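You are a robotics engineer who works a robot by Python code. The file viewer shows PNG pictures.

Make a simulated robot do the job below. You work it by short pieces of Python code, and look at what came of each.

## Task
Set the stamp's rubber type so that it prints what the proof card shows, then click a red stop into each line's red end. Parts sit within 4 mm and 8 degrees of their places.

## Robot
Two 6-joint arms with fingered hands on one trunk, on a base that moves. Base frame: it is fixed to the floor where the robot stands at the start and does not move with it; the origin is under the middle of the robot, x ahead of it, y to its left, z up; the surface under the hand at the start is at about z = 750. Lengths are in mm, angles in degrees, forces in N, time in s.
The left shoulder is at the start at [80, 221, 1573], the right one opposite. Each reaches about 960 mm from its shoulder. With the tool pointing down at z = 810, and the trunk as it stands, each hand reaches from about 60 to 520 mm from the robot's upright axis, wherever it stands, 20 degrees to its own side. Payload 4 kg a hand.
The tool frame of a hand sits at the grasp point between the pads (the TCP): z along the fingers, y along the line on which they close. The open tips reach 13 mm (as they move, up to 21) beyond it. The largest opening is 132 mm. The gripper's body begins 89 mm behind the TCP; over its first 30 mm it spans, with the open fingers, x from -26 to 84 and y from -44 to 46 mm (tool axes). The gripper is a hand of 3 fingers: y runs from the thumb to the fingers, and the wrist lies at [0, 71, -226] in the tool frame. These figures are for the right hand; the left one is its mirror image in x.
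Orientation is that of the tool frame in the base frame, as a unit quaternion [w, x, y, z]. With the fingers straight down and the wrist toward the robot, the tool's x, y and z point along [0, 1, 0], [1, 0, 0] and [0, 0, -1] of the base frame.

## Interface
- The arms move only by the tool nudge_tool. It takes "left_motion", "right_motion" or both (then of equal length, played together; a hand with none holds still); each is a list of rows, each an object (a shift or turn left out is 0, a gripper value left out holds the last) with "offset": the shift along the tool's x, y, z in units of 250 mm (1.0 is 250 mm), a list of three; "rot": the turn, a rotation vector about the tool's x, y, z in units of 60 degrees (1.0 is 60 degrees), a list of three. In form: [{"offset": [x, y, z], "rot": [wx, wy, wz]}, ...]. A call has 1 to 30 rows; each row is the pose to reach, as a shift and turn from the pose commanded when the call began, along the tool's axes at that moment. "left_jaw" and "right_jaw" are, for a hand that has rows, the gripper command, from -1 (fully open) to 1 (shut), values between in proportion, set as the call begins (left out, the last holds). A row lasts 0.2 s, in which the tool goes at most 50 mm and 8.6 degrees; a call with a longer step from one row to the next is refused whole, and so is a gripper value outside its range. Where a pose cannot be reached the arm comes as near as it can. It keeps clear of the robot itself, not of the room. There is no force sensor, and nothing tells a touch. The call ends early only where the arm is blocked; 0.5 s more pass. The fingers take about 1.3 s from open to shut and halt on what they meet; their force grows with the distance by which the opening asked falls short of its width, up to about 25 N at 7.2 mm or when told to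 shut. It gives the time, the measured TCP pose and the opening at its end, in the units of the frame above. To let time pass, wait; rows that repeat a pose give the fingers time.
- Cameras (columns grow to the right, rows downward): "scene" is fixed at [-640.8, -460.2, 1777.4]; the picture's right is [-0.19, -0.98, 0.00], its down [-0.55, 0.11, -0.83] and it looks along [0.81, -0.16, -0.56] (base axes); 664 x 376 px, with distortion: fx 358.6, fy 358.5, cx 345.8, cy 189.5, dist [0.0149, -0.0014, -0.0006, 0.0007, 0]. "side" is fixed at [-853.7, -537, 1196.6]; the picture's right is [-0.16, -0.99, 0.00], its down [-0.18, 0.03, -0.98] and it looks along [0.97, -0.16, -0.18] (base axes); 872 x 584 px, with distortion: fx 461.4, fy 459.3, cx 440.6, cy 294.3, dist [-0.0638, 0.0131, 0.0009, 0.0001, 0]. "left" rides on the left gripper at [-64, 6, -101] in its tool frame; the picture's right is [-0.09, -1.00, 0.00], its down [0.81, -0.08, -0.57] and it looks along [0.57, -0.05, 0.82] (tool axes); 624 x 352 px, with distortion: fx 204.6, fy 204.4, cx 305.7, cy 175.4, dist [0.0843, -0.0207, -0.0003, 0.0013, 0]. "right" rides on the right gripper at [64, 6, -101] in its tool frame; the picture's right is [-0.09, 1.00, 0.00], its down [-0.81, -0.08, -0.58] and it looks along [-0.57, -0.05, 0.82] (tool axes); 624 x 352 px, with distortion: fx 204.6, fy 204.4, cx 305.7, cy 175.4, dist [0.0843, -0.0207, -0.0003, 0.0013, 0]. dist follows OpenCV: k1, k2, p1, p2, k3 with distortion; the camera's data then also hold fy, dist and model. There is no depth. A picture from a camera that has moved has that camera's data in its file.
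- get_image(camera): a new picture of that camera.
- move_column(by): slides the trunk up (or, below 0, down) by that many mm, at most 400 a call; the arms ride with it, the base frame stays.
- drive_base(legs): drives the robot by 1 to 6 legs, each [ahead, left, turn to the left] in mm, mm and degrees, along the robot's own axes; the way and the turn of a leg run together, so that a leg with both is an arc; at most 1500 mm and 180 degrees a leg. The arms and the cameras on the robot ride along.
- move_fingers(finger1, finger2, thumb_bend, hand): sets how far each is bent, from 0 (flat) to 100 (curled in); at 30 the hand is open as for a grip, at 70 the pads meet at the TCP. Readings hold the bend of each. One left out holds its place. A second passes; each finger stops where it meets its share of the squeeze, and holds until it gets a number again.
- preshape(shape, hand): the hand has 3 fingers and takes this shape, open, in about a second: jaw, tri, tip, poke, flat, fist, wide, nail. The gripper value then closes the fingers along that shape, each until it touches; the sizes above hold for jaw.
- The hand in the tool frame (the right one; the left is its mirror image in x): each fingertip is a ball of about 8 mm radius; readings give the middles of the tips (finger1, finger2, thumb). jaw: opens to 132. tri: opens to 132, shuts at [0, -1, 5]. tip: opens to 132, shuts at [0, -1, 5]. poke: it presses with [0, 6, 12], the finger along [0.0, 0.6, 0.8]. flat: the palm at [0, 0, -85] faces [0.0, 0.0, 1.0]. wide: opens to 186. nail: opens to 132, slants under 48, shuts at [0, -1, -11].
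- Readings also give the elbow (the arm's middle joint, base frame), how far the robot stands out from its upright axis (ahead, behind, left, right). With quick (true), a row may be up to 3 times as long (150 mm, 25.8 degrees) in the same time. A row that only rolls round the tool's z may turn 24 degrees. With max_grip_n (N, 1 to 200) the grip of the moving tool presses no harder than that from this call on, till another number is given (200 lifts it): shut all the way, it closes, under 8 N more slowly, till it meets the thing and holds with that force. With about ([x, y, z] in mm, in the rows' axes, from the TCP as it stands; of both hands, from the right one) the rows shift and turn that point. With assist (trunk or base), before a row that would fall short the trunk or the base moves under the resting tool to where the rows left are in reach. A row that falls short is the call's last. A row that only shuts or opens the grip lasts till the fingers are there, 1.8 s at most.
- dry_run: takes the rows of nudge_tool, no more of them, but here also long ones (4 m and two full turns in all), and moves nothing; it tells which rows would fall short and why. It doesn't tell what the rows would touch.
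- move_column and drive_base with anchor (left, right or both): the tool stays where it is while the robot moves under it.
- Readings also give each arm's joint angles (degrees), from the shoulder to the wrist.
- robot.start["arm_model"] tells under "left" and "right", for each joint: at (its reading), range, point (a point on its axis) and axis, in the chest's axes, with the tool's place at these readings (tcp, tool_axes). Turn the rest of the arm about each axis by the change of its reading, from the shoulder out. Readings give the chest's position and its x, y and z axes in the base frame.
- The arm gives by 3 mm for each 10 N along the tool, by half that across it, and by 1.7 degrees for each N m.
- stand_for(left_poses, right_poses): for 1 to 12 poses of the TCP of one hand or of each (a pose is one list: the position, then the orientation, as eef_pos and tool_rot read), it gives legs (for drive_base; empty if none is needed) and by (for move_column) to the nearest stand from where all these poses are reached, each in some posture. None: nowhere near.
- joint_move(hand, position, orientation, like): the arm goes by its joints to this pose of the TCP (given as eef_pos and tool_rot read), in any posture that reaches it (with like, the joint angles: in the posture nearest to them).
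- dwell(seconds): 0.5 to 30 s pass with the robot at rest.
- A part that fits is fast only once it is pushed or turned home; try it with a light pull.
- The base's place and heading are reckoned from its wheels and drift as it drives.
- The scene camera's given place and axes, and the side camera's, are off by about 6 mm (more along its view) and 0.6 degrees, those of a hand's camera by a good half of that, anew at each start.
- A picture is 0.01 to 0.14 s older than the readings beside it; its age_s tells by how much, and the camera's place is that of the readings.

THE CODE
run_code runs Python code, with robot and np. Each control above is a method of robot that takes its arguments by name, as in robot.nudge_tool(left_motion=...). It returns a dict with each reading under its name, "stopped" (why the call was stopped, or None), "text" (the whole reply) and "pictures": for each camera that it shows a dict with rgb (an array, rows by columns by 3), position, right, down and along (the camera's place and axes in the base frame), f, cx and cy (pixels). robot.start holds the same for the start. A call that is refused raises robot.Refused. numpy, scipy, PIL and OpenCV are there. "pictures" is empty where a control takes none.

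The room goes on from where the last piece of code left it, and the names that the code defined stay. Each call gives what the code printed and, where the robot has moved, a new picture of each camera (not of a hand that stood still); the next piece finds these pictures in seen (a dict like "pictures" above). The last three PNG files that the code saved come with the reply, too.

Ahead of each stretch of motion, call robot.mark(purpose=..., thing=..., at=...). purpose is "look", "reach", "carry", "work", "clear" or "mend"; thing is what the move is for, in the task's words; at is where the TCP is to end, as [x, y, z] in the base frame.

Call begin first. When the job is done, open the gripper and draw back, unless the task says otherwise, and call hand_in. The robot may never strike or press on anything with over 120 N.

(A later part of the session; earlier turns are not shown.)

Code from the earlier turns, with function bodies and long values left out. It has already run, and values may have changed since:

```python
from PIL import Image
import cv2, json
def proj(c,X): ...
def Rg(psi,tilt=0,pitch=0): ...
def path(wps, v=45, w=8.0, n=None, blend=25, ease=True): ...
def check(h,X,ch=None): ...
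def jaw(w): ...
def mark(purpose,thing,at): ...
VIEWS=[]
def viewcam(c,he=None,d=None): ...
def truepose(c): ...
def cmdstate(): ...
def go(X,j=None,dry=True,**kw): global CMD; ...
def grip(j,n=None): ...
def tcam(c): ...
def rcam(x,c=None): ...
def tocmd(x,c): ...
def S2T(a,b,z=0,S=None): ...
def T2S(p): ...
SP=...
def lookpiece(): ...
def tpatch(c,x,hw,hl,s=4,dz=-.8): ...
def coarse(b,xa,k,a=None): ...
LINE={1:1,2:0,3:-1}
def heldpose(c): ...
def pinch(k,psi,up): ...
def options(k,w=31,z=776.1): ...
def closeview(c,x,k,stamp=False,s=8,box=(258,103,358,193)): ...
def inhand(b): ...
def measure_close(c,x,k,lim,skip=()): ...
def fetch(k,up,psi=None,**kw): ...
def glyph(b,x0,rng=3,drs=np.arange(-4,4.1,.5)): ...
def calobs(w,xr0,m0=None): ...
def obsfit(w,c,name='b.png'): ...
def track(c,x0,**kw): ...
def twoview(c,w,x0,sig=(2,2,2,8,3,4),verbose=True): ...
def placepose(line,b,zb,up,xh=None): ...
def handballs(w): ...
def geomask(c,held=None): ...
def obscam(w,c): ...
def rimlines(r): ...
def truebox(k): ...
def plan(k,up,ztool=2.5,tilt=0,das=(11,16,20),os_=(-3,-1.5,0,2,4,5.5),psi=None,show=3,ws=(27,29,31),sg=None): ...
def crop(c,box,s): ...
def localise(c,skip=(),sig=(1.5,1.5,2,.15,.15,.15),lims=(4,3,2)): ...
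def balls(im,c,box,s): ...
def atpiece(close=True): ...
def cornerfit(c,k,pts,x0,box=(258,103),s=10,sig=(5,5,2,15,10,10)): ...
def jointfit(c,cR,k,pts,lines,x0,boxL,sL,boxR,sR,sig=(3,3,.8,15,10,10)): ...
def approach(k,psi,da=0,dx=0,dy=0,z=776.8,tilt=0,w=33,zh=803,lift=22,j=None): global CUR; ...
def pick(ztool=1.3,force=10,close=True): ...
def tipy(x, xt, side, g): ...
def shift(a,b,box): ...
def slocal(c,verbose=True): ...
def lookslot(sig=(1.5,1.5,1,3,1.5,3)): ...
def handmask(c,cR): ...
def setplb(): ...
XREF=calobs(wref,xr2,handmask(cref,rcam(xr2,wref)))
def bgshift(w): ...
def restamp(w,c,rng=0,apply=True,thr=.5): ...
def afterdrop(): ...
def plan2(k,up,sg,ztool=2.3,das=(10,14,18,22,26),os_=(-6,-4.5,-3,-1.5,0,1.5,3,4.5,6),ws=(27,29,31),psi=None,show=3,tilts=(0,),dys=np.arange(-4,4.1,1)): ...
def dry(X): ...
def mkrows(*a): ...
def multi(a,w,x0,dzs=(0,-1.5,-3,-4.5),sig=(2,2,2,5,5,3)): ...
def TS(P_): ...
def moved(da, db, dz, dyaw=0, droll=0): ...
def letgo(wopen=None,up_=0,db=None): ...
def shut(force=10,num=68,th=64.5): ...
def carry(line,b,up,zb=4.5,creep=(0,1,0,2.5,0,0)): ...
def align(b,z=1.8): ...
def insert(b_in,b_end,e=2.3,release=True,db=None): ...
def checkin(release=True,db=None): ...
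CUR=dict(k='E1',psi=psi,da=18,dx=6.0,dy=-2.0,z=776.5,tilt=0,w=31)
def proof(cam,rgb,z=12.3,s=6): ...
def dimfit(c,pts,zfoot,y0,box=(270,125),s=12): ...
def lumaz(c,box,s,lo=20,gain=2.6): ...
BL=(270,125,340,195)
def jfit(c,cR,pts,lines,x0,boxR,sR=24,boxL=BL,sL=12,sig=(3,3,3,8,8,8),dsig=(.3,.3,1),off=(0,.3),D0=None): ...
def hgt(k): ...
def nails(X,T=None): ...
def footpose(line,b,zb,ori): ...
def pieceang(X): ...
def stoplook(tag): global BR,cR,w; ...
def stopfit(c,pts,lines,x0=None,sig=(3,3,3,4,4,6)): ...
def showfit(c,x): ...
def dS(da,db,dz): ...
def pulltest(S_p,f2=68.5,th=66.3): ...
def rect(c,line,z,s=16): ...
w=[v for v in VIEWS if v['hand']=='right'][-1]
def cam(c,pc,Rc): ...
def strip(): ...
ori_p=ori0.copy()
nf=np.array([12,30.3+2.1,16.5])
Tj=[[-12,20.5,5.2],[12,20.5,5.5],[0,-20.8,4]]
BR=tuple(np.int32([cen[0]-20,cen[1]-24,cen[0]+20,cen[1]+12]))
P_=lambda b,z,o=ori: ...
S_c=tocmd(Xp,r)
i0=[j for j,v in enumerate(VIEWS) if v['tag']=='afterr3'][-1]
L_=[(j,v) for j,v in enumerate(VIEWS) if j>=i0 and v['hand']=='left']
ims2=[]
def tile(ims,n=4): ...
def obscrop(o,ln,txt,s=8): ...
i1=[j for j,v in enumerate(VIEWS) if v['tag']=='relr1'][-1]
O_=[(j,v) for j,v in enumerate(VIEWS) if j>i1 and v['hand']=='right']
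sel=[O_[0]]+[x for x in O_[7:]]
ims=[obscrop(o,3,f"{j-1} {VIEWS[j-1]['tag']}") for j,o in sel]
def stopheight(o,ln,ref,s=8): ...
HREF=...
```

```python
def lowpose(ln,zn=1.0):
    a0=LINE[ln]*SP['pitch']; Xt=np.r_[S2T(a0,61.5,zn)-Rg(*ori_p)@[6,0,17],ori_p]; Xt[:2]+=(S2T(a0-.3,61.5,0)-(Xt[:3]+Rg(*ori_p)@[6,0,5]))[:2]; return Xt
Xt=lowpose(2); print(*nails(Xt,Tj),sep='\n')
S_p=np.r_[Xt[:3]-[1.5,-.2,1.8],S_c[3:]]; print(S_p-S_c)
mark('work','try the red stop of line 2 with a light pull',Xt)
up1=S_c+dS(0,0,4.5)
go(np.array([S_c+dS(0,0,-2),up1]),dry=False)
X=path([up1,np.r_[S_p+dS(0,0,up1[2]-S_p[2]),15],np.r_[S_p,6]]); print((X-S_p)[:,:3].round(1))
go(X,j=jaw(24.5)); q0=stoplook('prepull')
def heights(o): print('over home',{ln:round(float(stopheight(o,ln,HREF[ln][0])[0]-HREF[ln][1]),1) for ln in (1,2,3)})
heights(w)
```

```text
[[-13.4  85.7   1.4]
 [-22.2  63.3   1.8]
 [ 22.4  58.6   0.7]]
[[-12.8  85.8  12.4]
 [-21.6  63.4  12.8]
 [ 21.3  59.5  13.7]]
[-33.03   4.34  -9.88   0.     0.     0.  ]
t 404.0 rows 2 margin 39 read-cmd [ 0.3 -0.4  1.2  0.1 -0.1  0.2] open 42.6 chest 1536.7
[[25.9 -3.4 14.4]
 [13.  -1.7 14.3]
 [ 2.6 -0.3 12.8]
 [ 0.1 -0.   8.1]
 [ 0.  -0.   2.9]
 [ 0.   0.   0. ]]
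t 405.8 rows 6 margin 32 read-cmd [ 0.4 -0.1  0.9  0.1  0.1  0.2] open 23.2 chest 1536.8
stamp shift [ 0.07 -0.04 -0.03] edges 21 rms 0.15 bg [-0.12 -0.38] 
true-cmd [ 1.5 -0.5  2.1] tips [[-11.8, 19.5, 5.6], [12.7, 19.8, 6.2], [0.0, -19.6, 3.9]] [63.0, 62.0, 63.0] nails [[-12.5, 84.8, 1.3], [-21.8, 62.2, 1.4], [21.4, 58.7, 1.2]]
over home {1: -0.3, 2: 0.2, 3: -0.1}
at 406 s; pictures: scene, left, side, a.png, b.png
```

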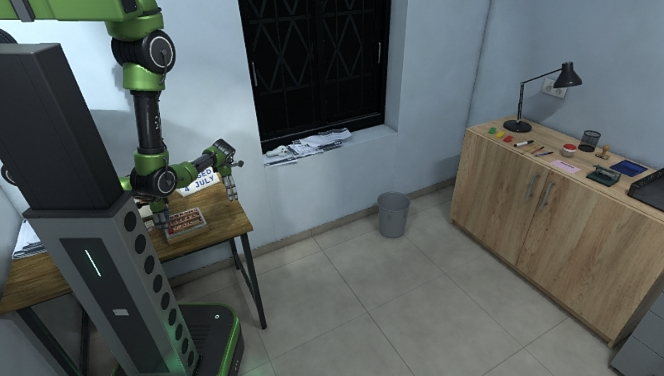

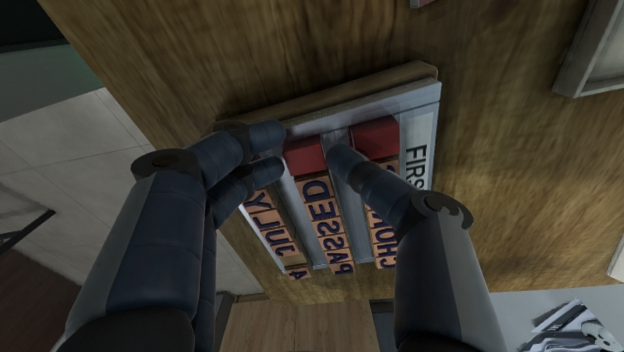

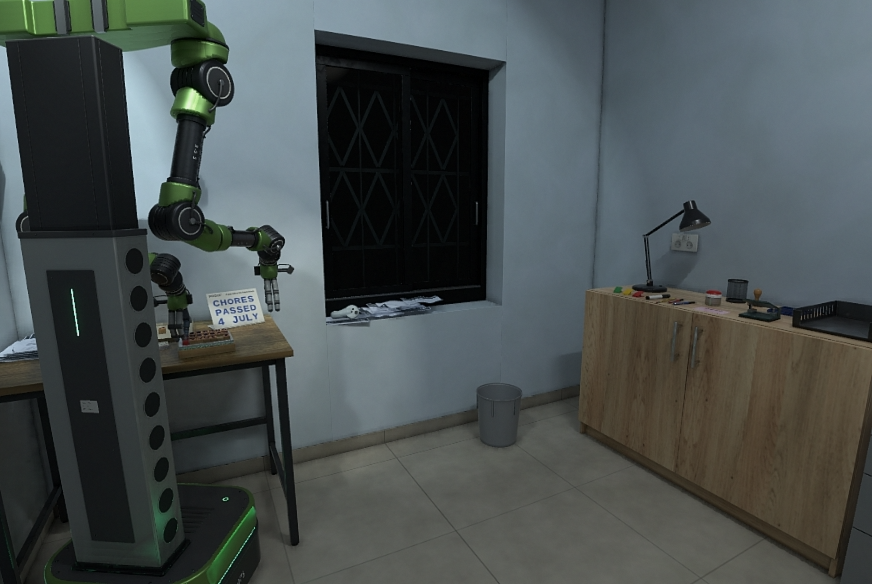

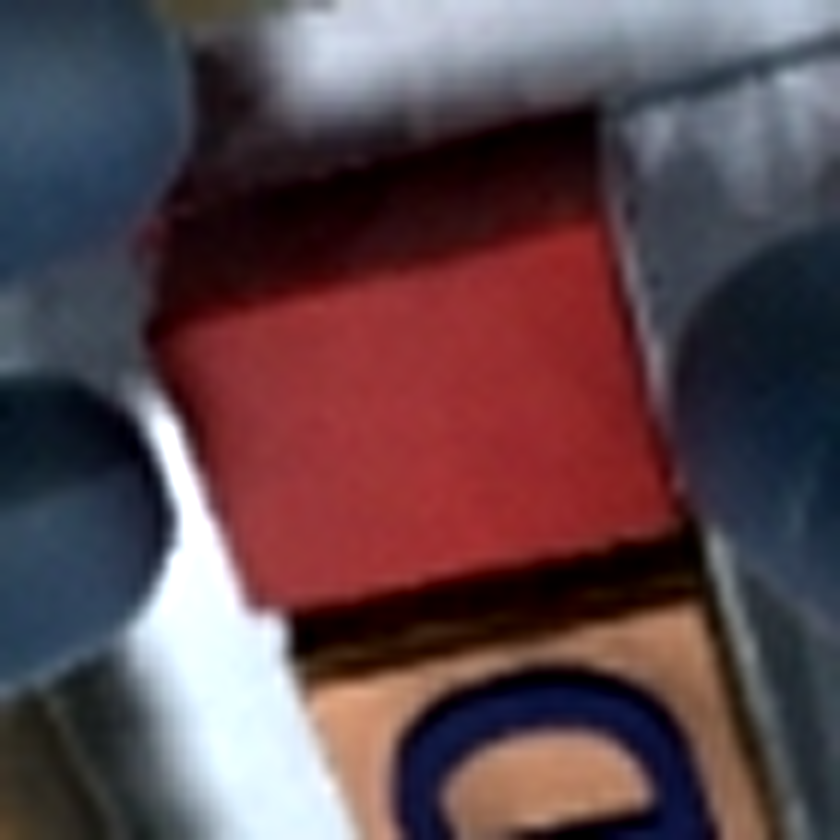

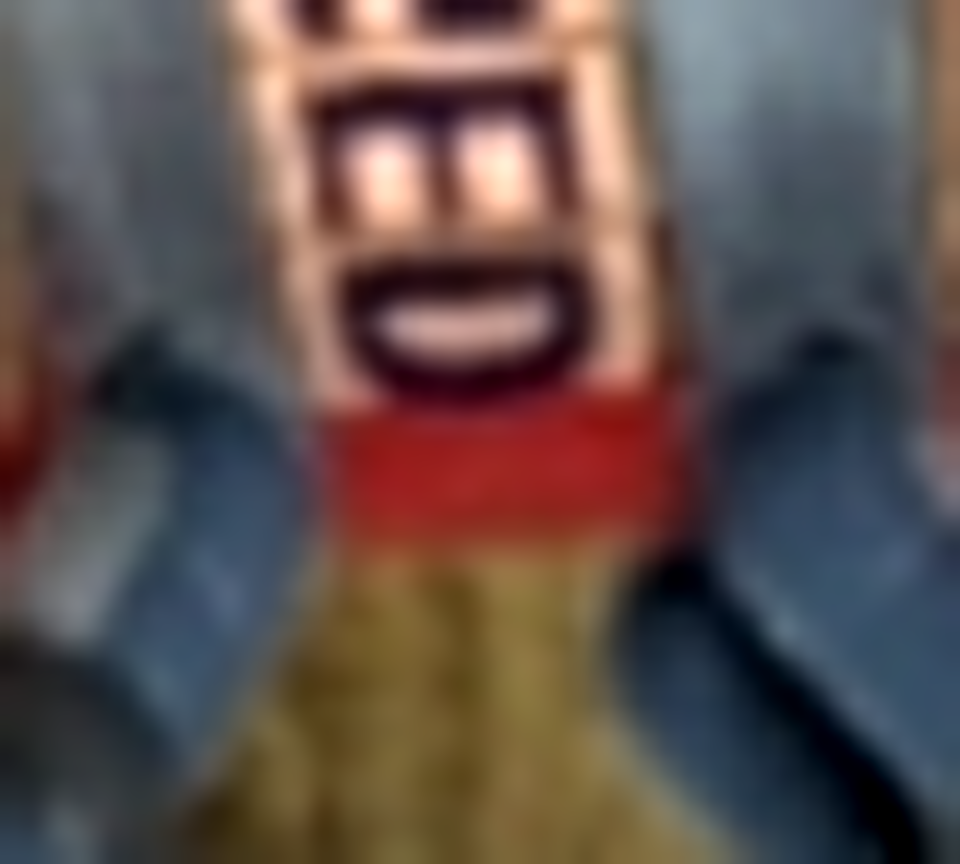

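```python
import inspect
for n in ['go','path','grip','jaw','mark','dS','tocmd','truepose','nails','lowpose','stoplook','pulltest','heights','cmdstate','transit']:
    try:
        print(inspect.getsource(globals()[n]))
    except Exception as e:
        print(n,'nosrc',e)
print(cmdstate(), S_p, ori_p, nf, CUR)
```

```text
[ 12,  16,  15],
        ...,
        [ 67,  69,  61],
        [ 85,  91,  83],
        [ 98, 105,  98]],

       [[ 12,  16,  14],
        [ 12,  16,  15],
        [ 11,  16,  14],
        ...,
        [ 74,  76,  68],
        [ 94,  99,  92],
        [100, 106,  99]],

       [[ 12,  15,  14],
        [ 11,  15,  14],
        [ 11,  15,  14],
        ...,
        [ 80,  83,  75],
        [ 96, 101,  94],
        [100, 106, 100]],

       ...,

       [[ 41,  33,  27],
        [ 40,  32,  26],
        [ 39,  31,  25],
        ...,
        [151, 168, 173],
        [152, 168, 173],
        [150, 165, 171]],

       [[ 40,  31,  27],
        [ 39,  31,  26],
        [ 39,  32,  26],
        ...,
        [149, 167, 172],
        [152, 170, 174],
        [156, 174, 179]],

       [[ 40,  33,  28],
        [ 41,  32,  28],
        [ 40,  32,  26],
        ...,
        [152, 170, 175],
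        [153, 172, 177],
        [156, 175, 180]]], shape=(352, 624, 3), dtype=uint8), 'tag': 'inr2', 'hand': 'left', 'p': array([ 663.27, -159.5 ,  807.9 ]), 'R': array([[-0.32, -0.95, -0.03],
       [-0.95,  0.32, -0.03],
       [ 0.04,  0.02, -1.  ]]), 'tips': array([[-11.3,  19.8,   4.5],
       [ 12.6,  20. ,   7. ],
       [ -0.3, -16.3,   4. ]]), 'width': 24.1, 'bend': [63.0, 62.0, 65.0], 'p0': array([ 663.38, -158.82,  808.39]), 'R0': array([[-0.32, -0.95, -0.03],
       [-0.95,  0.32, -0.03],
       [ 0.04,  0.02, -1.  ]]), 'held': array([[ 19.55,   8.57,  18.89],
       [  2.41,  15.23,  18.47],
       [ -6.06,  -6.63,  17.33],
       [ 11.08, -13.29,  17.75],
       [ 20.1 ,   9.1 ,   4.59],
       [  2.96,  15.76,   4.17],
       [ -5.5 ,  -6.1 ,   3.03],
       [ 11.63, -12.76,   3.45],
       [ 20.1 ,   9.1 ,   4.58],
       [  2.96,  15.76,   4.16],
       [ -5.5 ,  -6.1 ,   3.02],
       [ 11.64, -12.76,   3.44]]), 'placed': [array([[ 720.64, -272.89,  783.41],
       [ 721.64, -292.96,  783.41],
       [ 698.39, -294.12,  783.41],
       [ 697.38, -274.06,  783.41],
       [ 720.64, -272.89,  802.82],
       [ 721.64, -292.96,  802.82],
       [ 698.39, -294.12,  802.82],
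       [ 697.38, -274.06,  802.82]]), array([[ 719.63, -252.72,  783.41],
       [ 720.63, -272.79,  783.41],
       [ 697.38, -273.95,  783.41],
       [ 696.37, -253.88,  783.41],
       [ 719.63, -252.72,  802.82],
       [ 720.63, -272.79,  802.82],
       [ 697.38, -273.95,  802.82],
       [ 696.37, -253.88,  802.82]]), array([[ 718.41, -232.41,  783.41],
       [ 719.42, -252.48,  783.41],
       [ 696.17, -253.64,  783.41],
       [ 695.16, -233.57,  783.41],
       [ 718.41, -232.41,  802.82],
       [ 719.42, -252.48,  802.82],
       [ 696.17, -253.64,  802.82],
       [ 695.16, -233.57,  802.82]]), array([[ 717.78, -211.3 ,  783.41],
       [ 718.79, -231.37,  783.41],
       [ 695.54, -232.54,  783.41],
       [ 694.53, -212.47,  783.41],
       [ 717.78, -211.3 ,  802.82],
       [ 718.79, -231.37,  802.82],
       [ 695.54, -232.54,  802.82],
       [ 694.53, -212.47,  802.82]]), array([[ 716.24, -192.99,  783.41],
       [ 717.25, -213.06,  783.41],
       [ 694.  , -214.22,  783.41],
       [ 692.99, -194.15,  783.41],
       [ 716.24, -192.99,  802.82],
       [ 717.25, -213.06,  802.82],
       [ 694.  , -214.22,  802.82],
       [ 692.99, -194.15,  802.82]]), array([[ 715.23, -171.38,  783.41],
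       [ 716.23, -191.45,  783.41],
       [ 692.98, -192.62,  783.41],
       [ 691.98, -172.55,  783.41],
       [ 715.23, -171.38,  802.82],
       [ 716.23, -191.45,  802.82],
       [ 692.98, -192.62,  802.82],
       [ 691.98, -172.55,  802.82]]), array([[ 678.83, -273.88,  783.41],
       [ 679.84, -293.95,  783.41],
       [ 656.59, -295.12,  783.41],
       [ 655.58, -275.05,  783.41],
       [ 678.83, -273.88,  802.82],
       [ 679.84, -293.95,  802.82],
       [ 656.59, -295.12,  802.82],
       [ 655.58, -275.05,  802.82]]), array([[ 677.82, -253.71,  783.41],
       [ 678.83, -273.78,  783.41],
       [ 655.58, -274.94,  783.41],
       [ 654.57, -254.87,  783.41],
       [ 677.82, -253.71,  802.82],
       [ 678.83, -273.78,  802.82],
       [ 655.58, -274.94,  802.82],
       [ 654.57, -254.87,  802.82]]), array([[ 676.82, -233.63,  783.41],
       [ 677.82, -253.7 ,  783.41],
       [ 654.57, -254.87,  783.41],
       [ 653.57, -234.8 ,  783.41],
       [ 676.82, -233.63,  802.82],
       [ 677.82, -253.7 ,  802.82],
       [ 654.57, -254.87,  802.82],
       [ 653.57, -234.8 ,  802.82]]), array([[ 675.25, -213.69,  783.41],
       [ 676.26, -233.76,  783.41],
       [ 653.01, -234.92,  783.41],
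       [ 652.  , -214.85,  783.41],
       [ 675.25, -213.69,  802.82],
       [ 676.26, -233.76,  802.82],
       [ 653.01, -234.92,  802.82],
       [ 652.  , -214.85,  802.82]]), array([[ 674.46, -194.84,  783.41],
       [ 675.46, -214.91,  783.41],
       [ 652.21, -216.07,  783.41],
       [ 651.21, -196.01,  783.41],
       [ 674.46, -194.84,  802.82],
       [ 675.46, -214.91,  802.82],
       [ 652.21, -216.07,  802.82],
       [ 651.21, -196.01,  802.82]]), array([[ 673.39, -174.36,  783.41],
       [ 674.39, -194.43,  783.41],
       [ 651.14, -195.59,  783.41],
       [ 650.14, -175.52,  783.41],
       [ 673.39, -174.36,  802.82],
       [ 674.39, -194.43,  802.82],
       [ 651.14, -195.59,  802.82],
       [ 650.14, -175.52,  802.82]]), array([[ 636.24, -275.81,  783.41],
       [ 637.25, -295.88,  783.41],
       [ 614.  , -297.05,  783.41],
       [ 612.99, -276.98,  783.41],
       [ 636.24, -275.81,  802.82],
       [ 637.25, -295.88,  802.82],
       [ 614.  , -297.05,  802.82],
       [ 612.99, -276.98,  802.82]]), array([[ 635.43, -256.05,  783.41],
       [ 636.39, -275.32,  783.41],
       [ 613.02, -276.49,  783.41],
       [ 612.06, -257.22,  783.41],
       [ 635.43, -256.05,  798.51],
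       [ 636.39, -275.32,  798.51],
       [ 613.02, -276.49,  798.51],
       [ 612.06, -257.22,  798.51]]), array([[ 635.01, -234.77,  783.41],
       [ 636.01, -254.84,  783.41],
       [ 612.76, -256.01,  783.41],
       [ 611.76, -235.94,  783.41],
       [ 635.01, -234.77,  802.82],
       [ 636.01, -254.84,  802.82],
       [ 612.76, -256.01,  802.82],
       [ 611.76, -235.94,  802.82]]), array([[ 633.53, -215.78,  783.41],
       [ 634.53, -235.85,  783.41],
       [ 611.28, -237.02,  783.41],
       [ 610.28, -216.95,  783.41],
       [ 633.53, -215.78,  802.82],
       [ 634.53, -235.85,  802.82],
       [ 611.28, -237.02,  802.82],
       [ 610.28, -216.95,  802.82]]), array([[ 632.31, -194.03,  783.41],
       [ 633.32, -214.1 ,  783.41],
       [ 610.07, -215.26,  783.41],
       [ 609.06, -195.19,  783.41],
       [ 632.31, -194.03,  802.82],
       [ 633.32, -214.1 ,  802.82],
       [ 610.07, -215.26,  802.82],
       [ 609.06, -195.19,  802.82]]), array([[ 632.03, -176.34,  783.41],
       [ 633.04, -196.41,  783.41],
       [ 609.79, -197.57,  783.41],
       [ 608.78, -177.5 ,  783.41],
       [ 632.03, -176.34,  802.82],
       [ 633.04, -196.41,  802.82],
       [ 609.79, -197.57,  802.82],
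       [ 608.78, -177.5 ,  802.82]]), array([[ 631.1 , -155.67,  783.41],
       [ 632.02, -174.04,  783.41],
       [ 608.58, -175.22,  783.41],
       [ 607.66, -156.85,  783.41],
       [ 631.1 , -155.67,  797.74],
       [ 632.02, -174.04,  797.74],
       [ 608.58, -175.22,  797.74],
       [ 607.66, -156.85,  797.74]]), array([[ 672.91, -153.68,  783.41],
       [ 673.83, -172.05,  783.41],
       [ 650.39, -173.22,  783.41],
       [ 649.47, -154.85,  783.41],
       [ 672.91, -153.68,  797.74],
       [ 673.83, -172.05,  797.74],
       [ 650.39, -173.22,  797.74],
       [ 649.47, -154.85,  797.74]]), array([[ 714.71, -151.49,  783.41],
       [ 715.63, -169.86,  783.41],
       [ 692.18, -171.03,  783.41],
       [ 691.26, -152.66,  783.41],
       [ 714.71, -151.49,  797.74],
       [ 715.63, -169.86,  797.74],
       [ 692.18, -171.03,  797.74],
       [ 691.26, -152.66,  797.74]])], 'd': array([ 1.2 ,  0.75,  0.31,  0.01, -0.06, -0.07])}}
at 406 s; pictures: none, as the robot has not moved
```

```python
np.set_printoptions(precision=2,suppress=True)
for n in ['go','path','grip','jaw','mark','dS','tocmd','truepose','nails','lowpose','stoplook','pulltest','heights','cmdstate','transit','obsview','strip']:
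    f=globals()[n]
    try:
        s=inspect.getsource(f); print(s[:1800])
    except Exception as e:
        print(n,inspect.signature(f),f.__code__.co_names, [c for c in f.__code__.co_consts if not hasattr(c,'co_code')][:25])
print(cmdstate(), S_p, ori_p, nf, CUR['k'],CUR['line'])
```

```text
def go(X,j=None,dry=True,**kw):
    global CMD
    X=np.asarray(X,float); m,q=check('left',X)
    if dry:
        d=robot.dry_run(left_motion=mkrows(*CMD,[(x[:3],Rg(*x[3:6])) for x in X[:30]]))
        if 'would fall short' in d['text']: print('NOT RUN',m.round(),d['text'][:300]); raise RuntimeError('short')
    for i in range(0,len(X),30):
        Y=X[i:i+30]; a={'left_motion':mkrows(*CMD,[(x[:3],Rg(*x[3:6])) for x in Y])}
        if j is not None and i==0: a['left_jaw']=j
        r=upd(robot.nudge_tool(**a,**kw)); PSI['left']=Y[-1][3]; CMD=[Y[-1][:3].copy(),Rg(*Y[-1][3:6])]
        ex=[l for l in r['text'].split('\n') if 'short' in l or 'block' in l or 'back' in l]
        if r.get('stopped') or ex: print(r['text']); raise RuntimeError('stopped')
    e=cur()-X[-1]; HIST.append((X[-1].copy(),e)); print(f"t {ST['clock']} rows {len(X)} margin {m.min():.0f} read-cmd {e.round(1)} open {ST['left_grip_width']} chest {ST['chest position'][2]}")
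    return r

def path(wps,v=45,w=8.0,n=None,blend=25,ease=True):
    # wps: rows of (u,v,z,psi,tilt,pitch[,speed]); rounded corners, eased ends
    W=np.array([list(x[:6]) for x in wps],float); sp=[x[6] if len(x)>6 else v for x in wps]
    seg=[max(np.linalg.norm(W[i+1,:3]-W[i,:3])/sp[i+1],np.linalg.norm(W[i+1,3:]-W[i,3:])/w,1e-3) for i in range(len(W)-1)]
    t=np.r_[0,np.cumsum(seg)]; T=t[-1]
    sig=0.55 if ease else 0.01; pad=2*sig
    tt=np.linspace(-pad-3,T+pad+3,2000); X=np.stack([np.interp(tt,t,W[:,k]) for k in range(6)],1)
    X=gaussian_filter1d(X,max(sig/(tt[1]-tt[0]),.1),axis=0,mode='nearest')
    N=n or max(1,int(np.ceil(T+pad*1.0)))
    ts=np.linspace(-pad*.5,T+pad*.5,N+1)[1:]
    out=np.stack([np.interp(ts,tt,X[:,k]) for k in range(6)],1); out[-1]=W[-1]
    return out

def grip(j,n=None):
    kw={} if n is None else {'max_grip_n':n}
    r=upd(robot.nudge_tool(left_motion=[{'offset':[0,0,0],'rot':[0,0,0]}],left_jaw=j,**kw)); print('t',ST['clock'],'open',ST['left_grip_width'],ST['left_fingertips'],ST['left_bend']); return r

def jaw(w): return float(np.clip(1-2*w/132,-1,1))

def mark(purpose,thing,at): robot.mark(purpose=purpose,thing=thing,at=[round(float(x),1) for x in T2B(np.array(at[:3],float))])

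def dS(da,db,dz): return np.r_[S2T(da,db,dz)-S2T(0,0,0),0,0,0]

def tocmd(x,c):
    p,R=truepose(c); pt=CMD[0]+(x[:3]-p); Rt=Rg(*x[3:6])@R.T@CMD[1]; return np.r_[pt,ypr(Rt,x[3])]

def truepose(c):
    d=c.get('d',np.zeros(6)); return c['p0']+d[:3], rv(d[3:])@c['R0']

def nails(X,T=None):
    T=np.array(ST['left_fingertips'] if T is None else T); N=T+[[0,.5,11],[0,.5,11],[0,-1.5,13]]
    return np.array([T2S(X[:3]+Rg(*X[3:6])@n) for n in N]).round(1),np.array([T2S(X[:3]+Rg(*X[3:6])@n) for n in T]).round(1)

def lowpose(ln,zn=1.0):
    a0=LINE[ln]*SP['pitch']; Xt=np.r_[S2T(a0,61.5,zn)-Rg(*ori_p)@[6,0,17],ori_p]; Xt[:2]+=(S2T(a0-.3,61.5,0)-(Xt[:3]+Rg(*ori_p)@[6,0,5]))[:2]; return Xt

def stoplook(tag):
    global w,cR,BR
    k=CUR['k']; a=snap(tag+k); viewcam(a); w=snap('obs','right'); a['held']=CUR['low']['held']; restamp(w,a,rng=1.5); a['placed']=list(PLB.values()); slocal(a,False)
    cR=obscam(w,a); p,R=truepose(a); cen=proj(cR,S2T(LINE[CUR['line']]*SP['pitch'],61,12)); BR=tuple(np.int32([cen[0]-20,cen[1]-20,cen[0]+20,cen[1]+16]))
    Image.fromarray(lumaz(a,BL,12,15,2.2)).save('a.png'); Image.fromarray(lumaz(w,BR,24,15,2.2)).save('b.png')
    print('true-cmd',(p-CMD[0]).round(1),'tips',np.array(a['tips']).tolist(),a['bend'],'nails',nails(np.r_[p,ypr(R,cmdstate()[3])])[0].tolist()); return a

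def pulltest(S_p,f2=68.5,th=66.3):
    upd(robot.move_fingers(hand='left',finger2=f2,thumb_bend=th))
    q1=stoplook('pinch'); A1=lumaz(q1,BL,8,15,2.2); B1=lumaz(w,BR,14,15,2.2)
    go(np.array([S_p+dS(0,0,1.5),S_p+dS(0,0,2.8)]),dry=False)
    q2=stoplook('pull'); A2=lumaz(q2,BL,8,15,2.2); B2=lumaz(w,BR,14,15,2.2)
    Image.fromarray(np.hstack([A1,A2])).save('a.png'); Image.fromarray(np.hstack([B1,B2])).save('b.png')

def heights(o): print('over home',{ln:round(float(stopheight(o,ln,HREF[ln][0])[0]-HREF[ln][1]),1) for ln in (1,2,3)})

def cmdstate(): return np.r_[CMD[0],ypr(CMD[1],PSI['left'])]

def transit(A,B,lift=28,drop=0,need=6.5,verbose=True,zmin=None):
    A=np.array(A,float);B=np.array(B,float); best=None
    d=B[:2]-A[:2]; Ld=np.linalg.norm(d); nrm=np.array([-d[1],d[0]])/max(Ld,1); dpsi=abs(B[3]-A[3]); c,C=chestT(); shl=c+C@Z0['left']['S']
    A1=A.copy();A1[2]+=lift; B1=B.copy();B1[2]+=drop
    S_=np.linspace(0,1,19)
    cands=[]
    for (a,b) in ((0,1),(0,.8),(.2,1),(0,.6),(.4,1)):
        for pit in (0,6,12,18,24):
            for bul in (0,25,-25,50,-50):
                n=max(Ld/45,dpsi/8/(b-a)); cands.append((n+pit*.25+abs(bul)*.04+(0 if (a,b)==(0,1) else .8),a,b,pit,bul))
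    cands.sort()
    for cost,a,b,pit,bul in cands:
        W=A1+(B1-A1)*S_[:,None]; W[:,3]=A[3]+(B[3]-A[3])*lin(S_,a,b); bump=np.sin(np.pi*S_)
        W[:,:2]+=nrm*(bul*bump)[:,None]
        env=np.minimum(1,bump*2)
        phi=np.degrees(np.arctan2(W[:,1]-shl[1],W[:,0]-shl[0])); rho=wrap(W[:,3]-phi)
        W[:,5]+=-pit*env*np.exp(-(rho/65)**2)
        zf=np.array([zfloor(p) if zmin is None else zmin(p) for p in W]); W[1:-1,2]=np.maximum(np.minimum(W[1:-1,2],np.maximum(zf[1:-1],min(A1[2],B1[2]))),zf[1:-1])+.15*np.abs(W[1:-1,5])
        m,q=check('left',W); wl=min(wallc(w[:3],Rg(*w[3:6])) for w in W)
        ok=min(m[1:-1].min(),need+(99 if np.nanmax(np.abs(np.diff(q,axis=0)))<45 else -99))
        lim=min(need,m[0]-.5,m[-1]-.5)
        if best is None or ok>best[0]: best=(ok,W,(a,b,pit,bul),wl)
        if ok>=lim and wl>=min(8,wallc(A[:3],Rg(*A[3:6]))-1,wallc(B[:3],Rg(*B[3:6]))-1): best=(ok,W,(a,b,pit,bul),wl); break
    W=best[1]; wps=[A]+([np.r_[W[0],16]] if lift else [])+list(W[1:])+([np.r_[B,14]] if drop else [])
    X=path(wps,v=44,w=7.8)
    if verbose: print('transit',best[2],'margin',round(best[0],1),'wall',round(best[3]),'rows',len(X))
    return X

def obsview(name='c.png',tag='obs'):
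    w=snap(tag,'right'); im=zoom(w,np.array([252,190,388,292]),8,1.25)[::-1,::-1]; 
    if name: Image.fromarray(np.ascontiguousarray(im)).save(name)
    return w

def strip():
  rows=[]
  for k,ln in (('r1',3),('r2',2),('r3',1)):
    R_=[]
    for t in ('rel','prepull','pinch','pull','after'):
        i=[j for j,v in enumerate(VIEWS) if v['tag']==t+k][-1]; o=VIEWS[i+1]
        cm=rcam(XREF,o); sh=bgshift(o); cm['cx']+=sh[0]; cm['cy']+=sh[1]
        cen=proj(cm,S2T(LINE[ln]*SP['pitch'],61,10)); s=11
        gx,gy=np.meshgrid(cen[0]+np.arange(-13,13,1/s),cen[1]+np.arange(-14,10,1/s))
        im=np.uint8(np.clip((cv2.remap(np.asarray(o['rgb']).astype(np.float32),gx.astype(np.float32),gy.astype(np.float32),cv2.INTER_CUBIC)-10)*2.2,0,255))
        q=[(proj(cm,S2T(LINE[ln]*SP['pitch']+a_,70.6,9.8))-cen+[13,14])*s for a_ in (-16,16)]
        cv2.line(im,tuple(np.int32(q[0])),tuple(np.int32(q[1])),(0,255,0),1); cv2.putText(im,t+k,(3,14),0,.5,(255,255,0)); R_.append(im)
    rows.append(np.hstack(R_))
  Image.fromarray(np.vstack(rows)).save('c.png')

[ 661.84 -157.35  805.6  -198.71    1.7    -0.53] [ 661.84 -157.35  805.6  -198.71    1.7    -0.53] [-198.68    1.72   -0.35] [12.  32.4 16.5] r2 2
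at 406 s; pictures: none, as the robot has not moved
```

```python
mark('work',"red stop of line 2 (light pull)",S_p+dS(0,0,2.8))
grip(1,2)
q1=stoplook('pinch'); A1=lumaz(q1,BL,8,15,2.2); B1=lumaz(w,BR,14,15,2.2); heights(w)
Image.fromarray(A1).save('a.png'); Image.fromarray(B1).save('b.png')
```

```text
t 406.8 open 14.8 [[-11.9, 7.5, 5.9], [10.9, 18.0, 4.7], [0.2, -19.4, 3.9]] [70.0, 64.0, 63.0]
stamp shift [ 0.03 -0.08 -0.04] edges 21 rms 0.16 bg [ 0.   -0.25] 
true-cmd [1.7 0.1 1.4] tips [[-11.9, 7.5, 5.9], [10.9, 18.0, 4.7], [0.2, -19.4, 3.9]] [70.0, 64.0, 63.0] nails [[-1.1, 81.1, 0.3], [-19.2, 63.8, 2.2], [21.3, 59.2, 0.4]]
over home {1: 0.1, 2: 1.2, 3: -0.2}
at 407 s; pictures: scene, left, side, a.png, b.png
```

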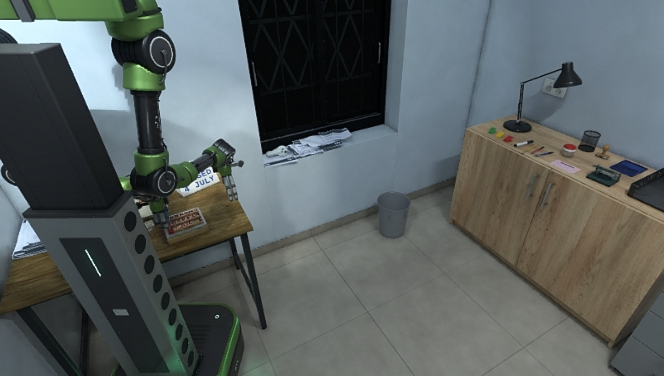

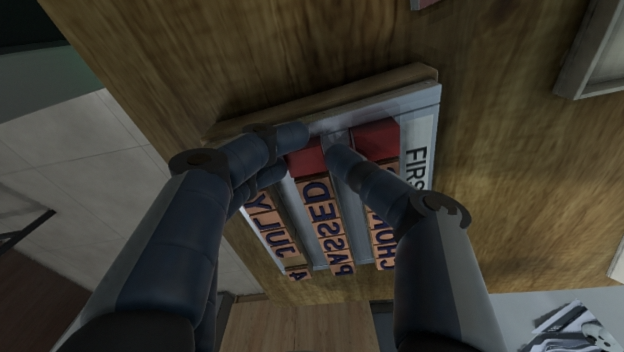

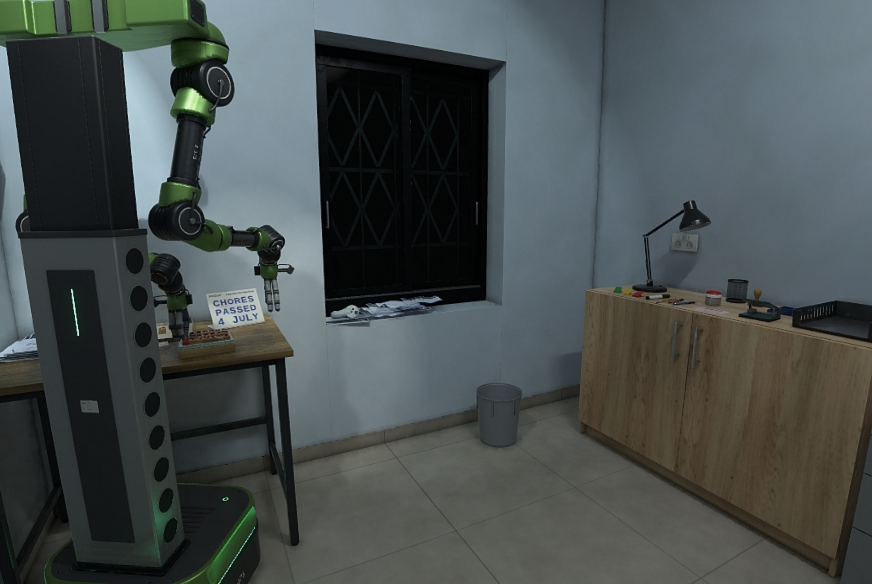

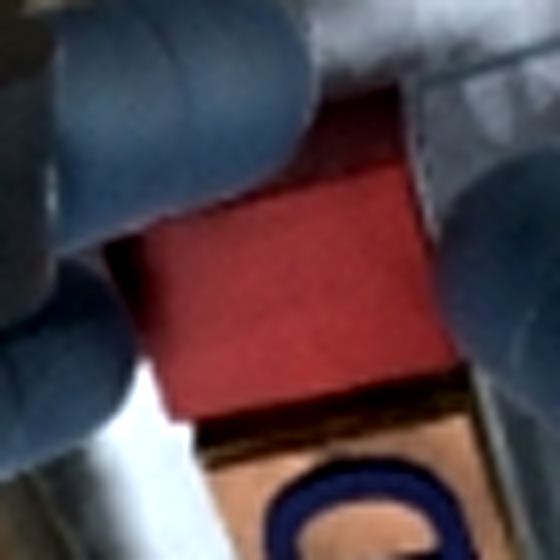

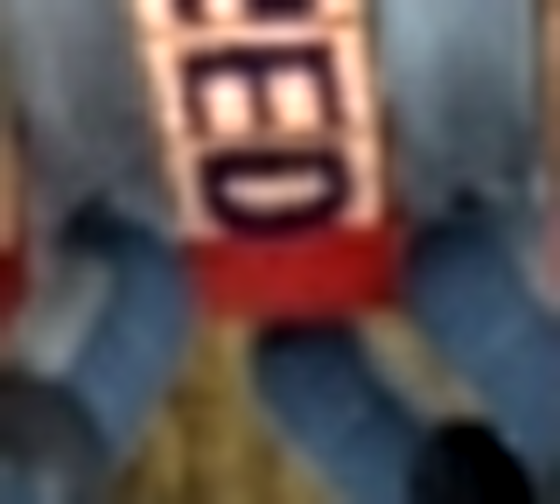

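```python
go(np.array([S_p+dS(0,0,1.5),S_p+dS(0,0,2.8)]),dry=False)
q2=stoplook('pull'); A2=lumaz(q2,BL,8,15,2.2); B2=lumaz(w,BR,14,15,2.2); heights(w)
i=[j for j,v in enumerate(VIEWS) if v['tag']==q0['tag']][-1]; o=VIEWS[i+1]
A0=lumaz(q0,BL,8,15,2.2); B0=lumaz(o,BR,14,15,2.2)
Image.fromarray(np.hstack([A0,A1,A2])).save('a.png'); Image.fromarray(np.hstack([B0,B1,B2])).save('b.png')
```

```text
t 407.7 rows 2 margin 32 read-cmd [-0.3 -0.8 -0.   0.2  0.1  0. ] open 14.8 chest 1536.8
stamp shift [ 0.05 -0.05 -0.03] edges 21 rms 0.15 bg [ 0.   -0.38] 
true-cmd [ 1.8 -0.6  1.2] tips [[-12.6, 5.4, 5.4], [11.6, 16.9, 5.2], [-0.1, -17.6, 4.3]] [71.0, 64.0, 64.0] nails [[1.1, 80.3, 3.3], [-18.4, 62.0, 4.3], [19.8, 59.5, 2.6]]
over home {1: 0.6, 2: 1.1, 3: -0.2}
at 408 s; pictures: scene, side, a.png, b.png
```

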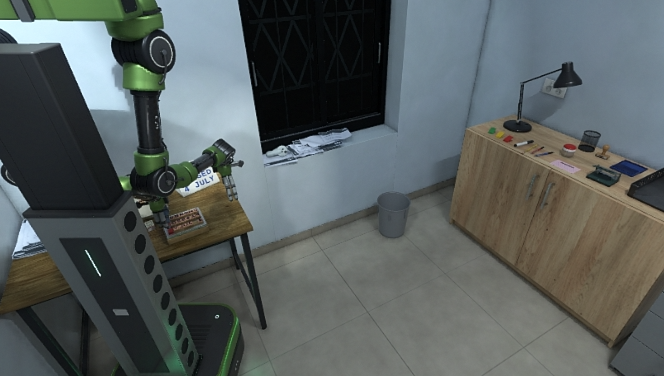

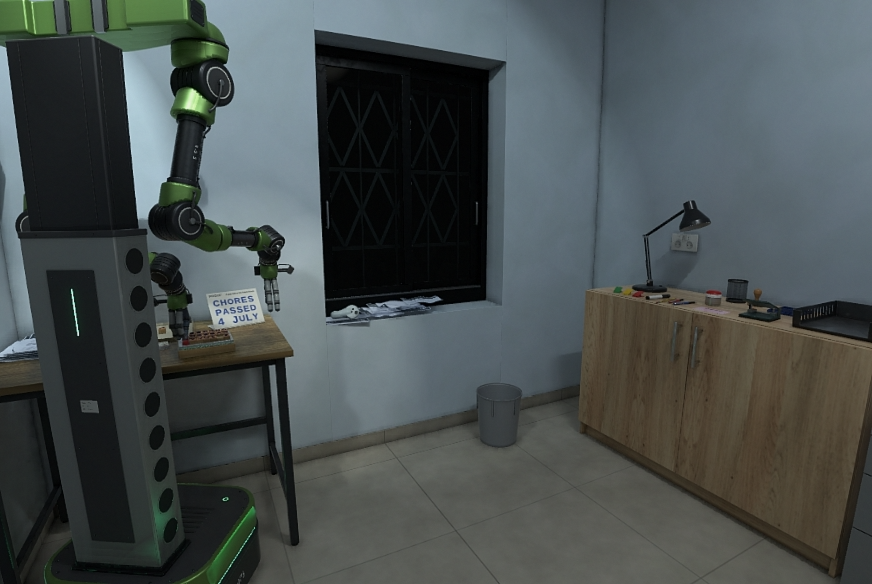

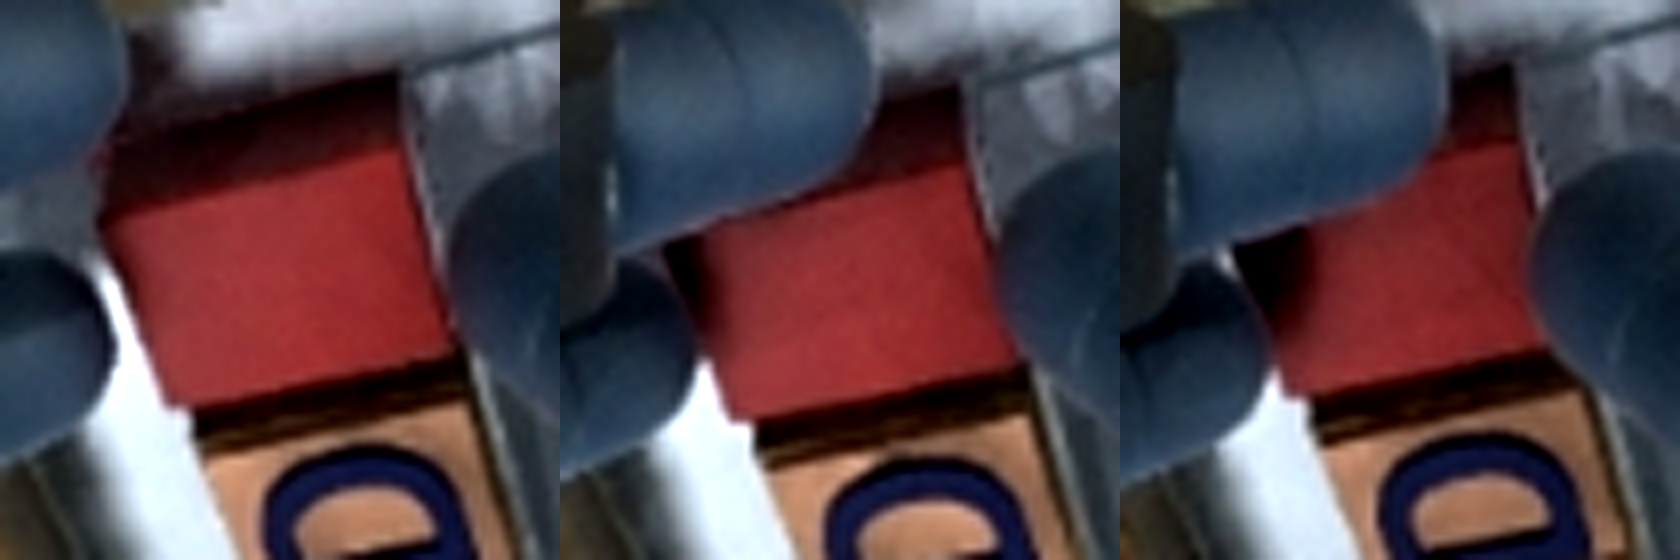

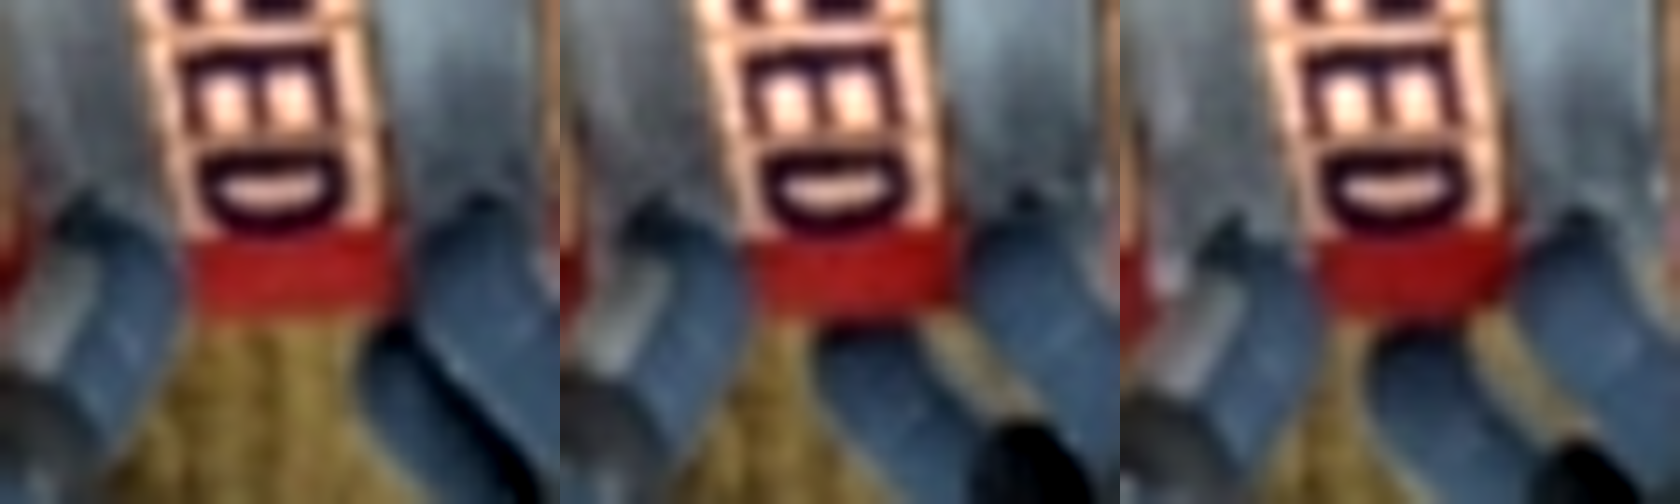

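```python
nf=np.array([12,22.6,16.5])
Xp=np.r_[S2T(LINE[1]*SP['pitch']-0.3,61.6,11.2)-Rg(*ori_p)@nf,ori_p]
S_c=tocmd(Xp,q2); X0=cmdstate()
print(X0,S_c,T2S(X0[:3]),T2S(S_c[:3]))
up=X0.copy(); up[2]=S_c[2]+6
X=path([X0,np.r_[up,7],np.r_[S_c+dS(0,0,6),22],np.r_[S_c+dS(0,0,4),8]])
for x in X: print(T2S(x[:3]).round(1),nails(x+np.r_[1.8,-.6,1.4,0,0,0],[[-12,20.5,5],[12,20.5,5],[0,-21,4]])[0].tolist())
print(check('left',X)[0].min())
```

```text
[ 661.84 -157.35  808.4  -198.71    1.7    -0.53] [ 726.82 -156.02  815.57 -198.75    1.73   -0.47] [ 0.5  67.48 18.81] [65.46 65.56 25.98]
[ 0.5 67.5 21.8] [[-13.2, 85.3, 7.0], [-22.0, 63.0, 7.7], [22.9, 58.1, 6.0]]
[ 1.2 67.5 27.1] [[-12.5, 85.3, 12.4], [-21.3, 63.0, 13.1], [23.5, 58.1, 11.3]]
[ 8.1 67.3 31.1] [[-5.5, 85.1, 16.3], [-14.4, 62.8, 17.0], [30.5, 57.9, 15.3]]
[24.9 66.8 31.9] [[11.2, 84.6, 17.2], [2.4, 62.3, 17.9], [47.2, 57.4, 16.2]]
[44.  66.2 31.9] [[30.4, 84.0, 17.2], [21.5, 61.7, 17.9], [66.4, 56.8, 16.1]]
[59.7 65.7 31.3] [[46.0, 83.5, 16.5], [37.2, 61.2, 17.2], [82.0, 56.3, 15.5]]
[65.5 65.6 30. ] [[51.8, 83.4, 15.2], [43.0, 61.1, 15.9], [87.8, 56.2, 14.2]]
31.757251738801372
at 408 s; pictures: none, as the robot has not moved
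```

```python
CUR.update(k='r3',line=1)
mark('reach',"red stop of line 1",X[-1])
go(X,j=jaw(24.5),dry=False,max_grip_n=10)
q3=stoplook('over'); heights(w)
p,R=truepose(q3)
Image.fromarray(lumaz(q3,(200,80,460,260),4,10,2.0)).save('a.png')
```

```text
t 409.6 rows 7 margin 32 read-cmd [ 1.6  0.3  0.5  0.1  0.1 -0. ] open 24.2 chest 1536.8
stamp shift [-0.09 -0.12 -0.11] edges 21 rms 0.27 bg [ 0.   -0.25] 
true-cmd [1.4 0.6 1.1] tips [[-12.4, 20.0, 5.0], [12.4, 19.4, 5.0], [0.3, -21.0, 4.2]] [63.0, 63.0, 63.0] nails [[52.0, 84.8, 14.8], [43.5, 61.5, 15.6], [87.3, 57.2, 13.6]]
over home {1: 1.3, 2: 0.4, 3: 0.2}
at 410 s; pictures: scene, left, side, b.png, a.png
```

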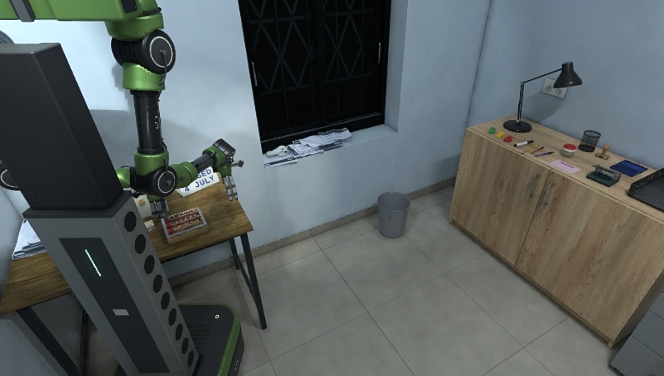

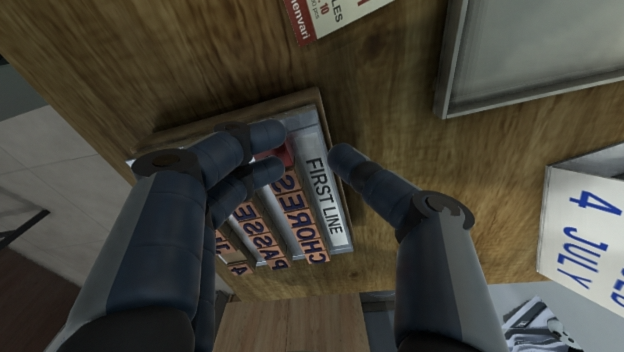

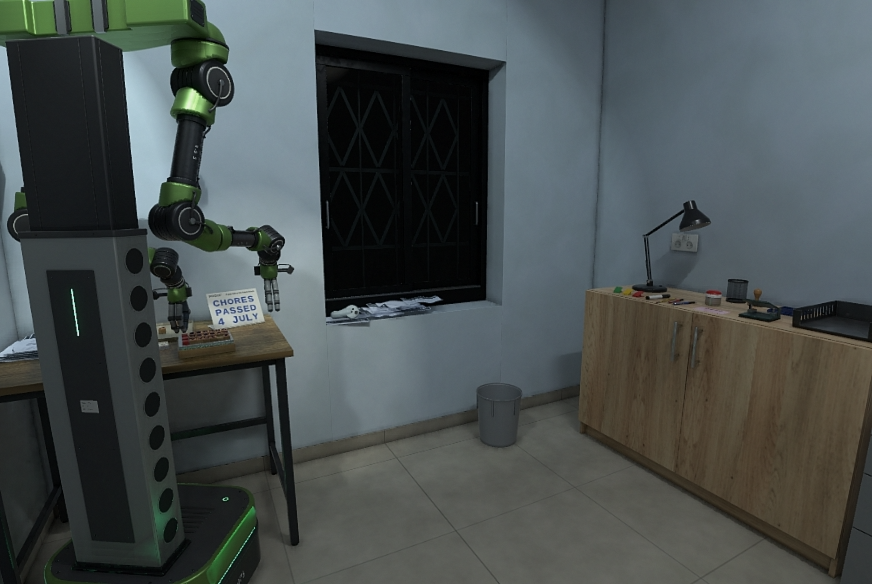

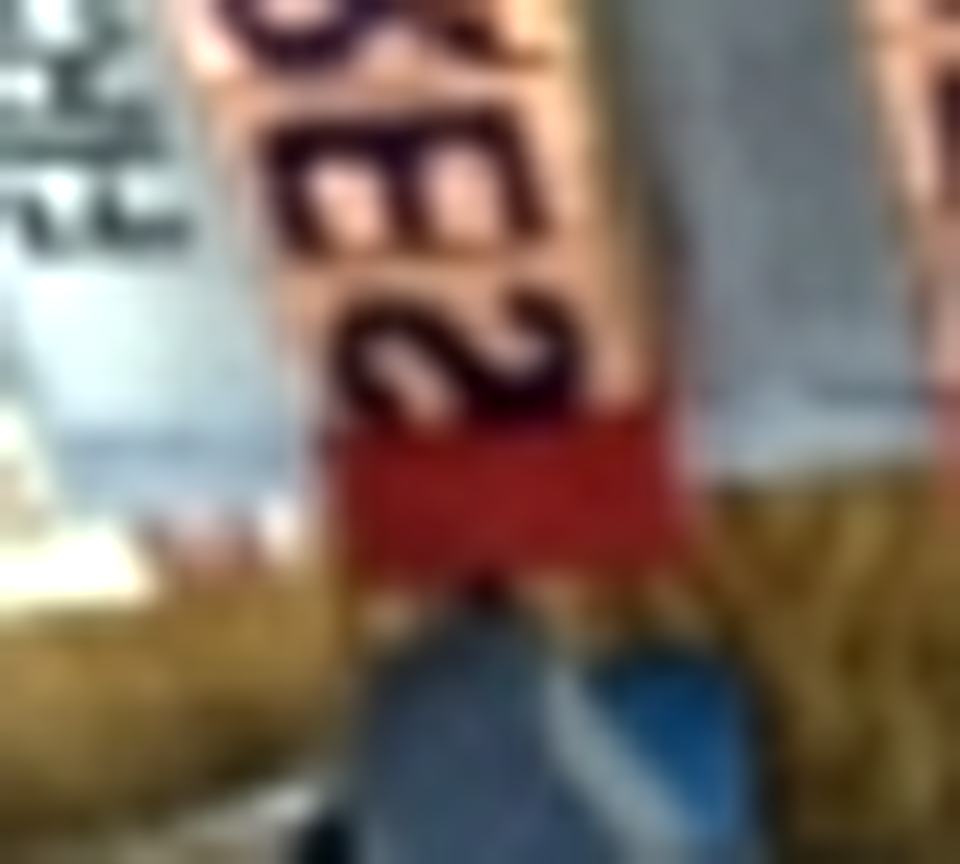

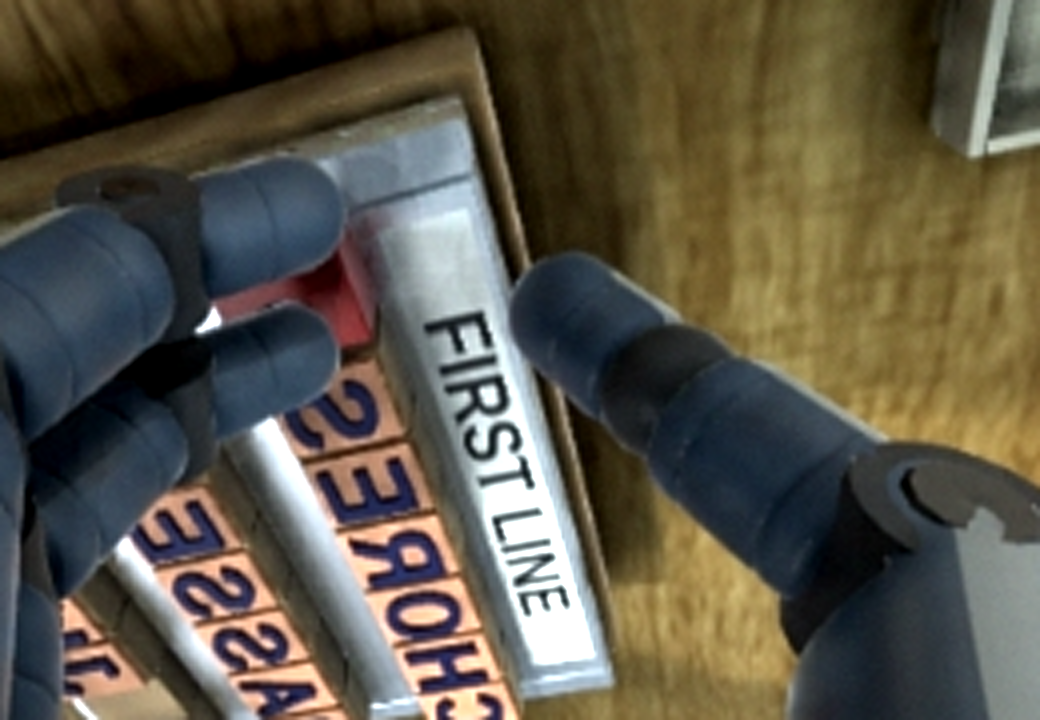

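```python
X0=cmdstate(); E=S_c+dS(-1.0,0,-10)
mark('work',"red stop of line 1 (press home)",E)
X=path([X0,np.r_[S_c+dS(-1,0,0.5),4],np.r_[E,3.5]])
go(X,dry=False)
q4=stoplook('press'); heights(w)
Image.fromarray(lumaz(q4,(200,80,460,260),4,10,2.0)).save('a.png')
```

```text
t 411.3 rows 6 margin 47 read-cmd [-0.9 -1.   6.5  0.1  0.2 -0.3] open 24.9 chest 1539.0
stamp shift [-0.14 -0.58  0.06] edges 19 rms 0.18 bg [-0.38 -0.75] 
true-cmd [-0.3  0.4  6.5] tips [[-12.4, 20.0, 5.0], [12.0, 19.6, 4.5], [0.3, -21.0, 4.2]] [63.0, 64.0, 63.0] nails [[49.3, 84.6, 6.3], [40.7, 61.8, 7.6], [84.6, 56.9, 4.9]]
over home {1: -2.9, 2: 0.4, 3: 0.4}
at 411 s; pictures: scene, left, side, b.png, a.png
```

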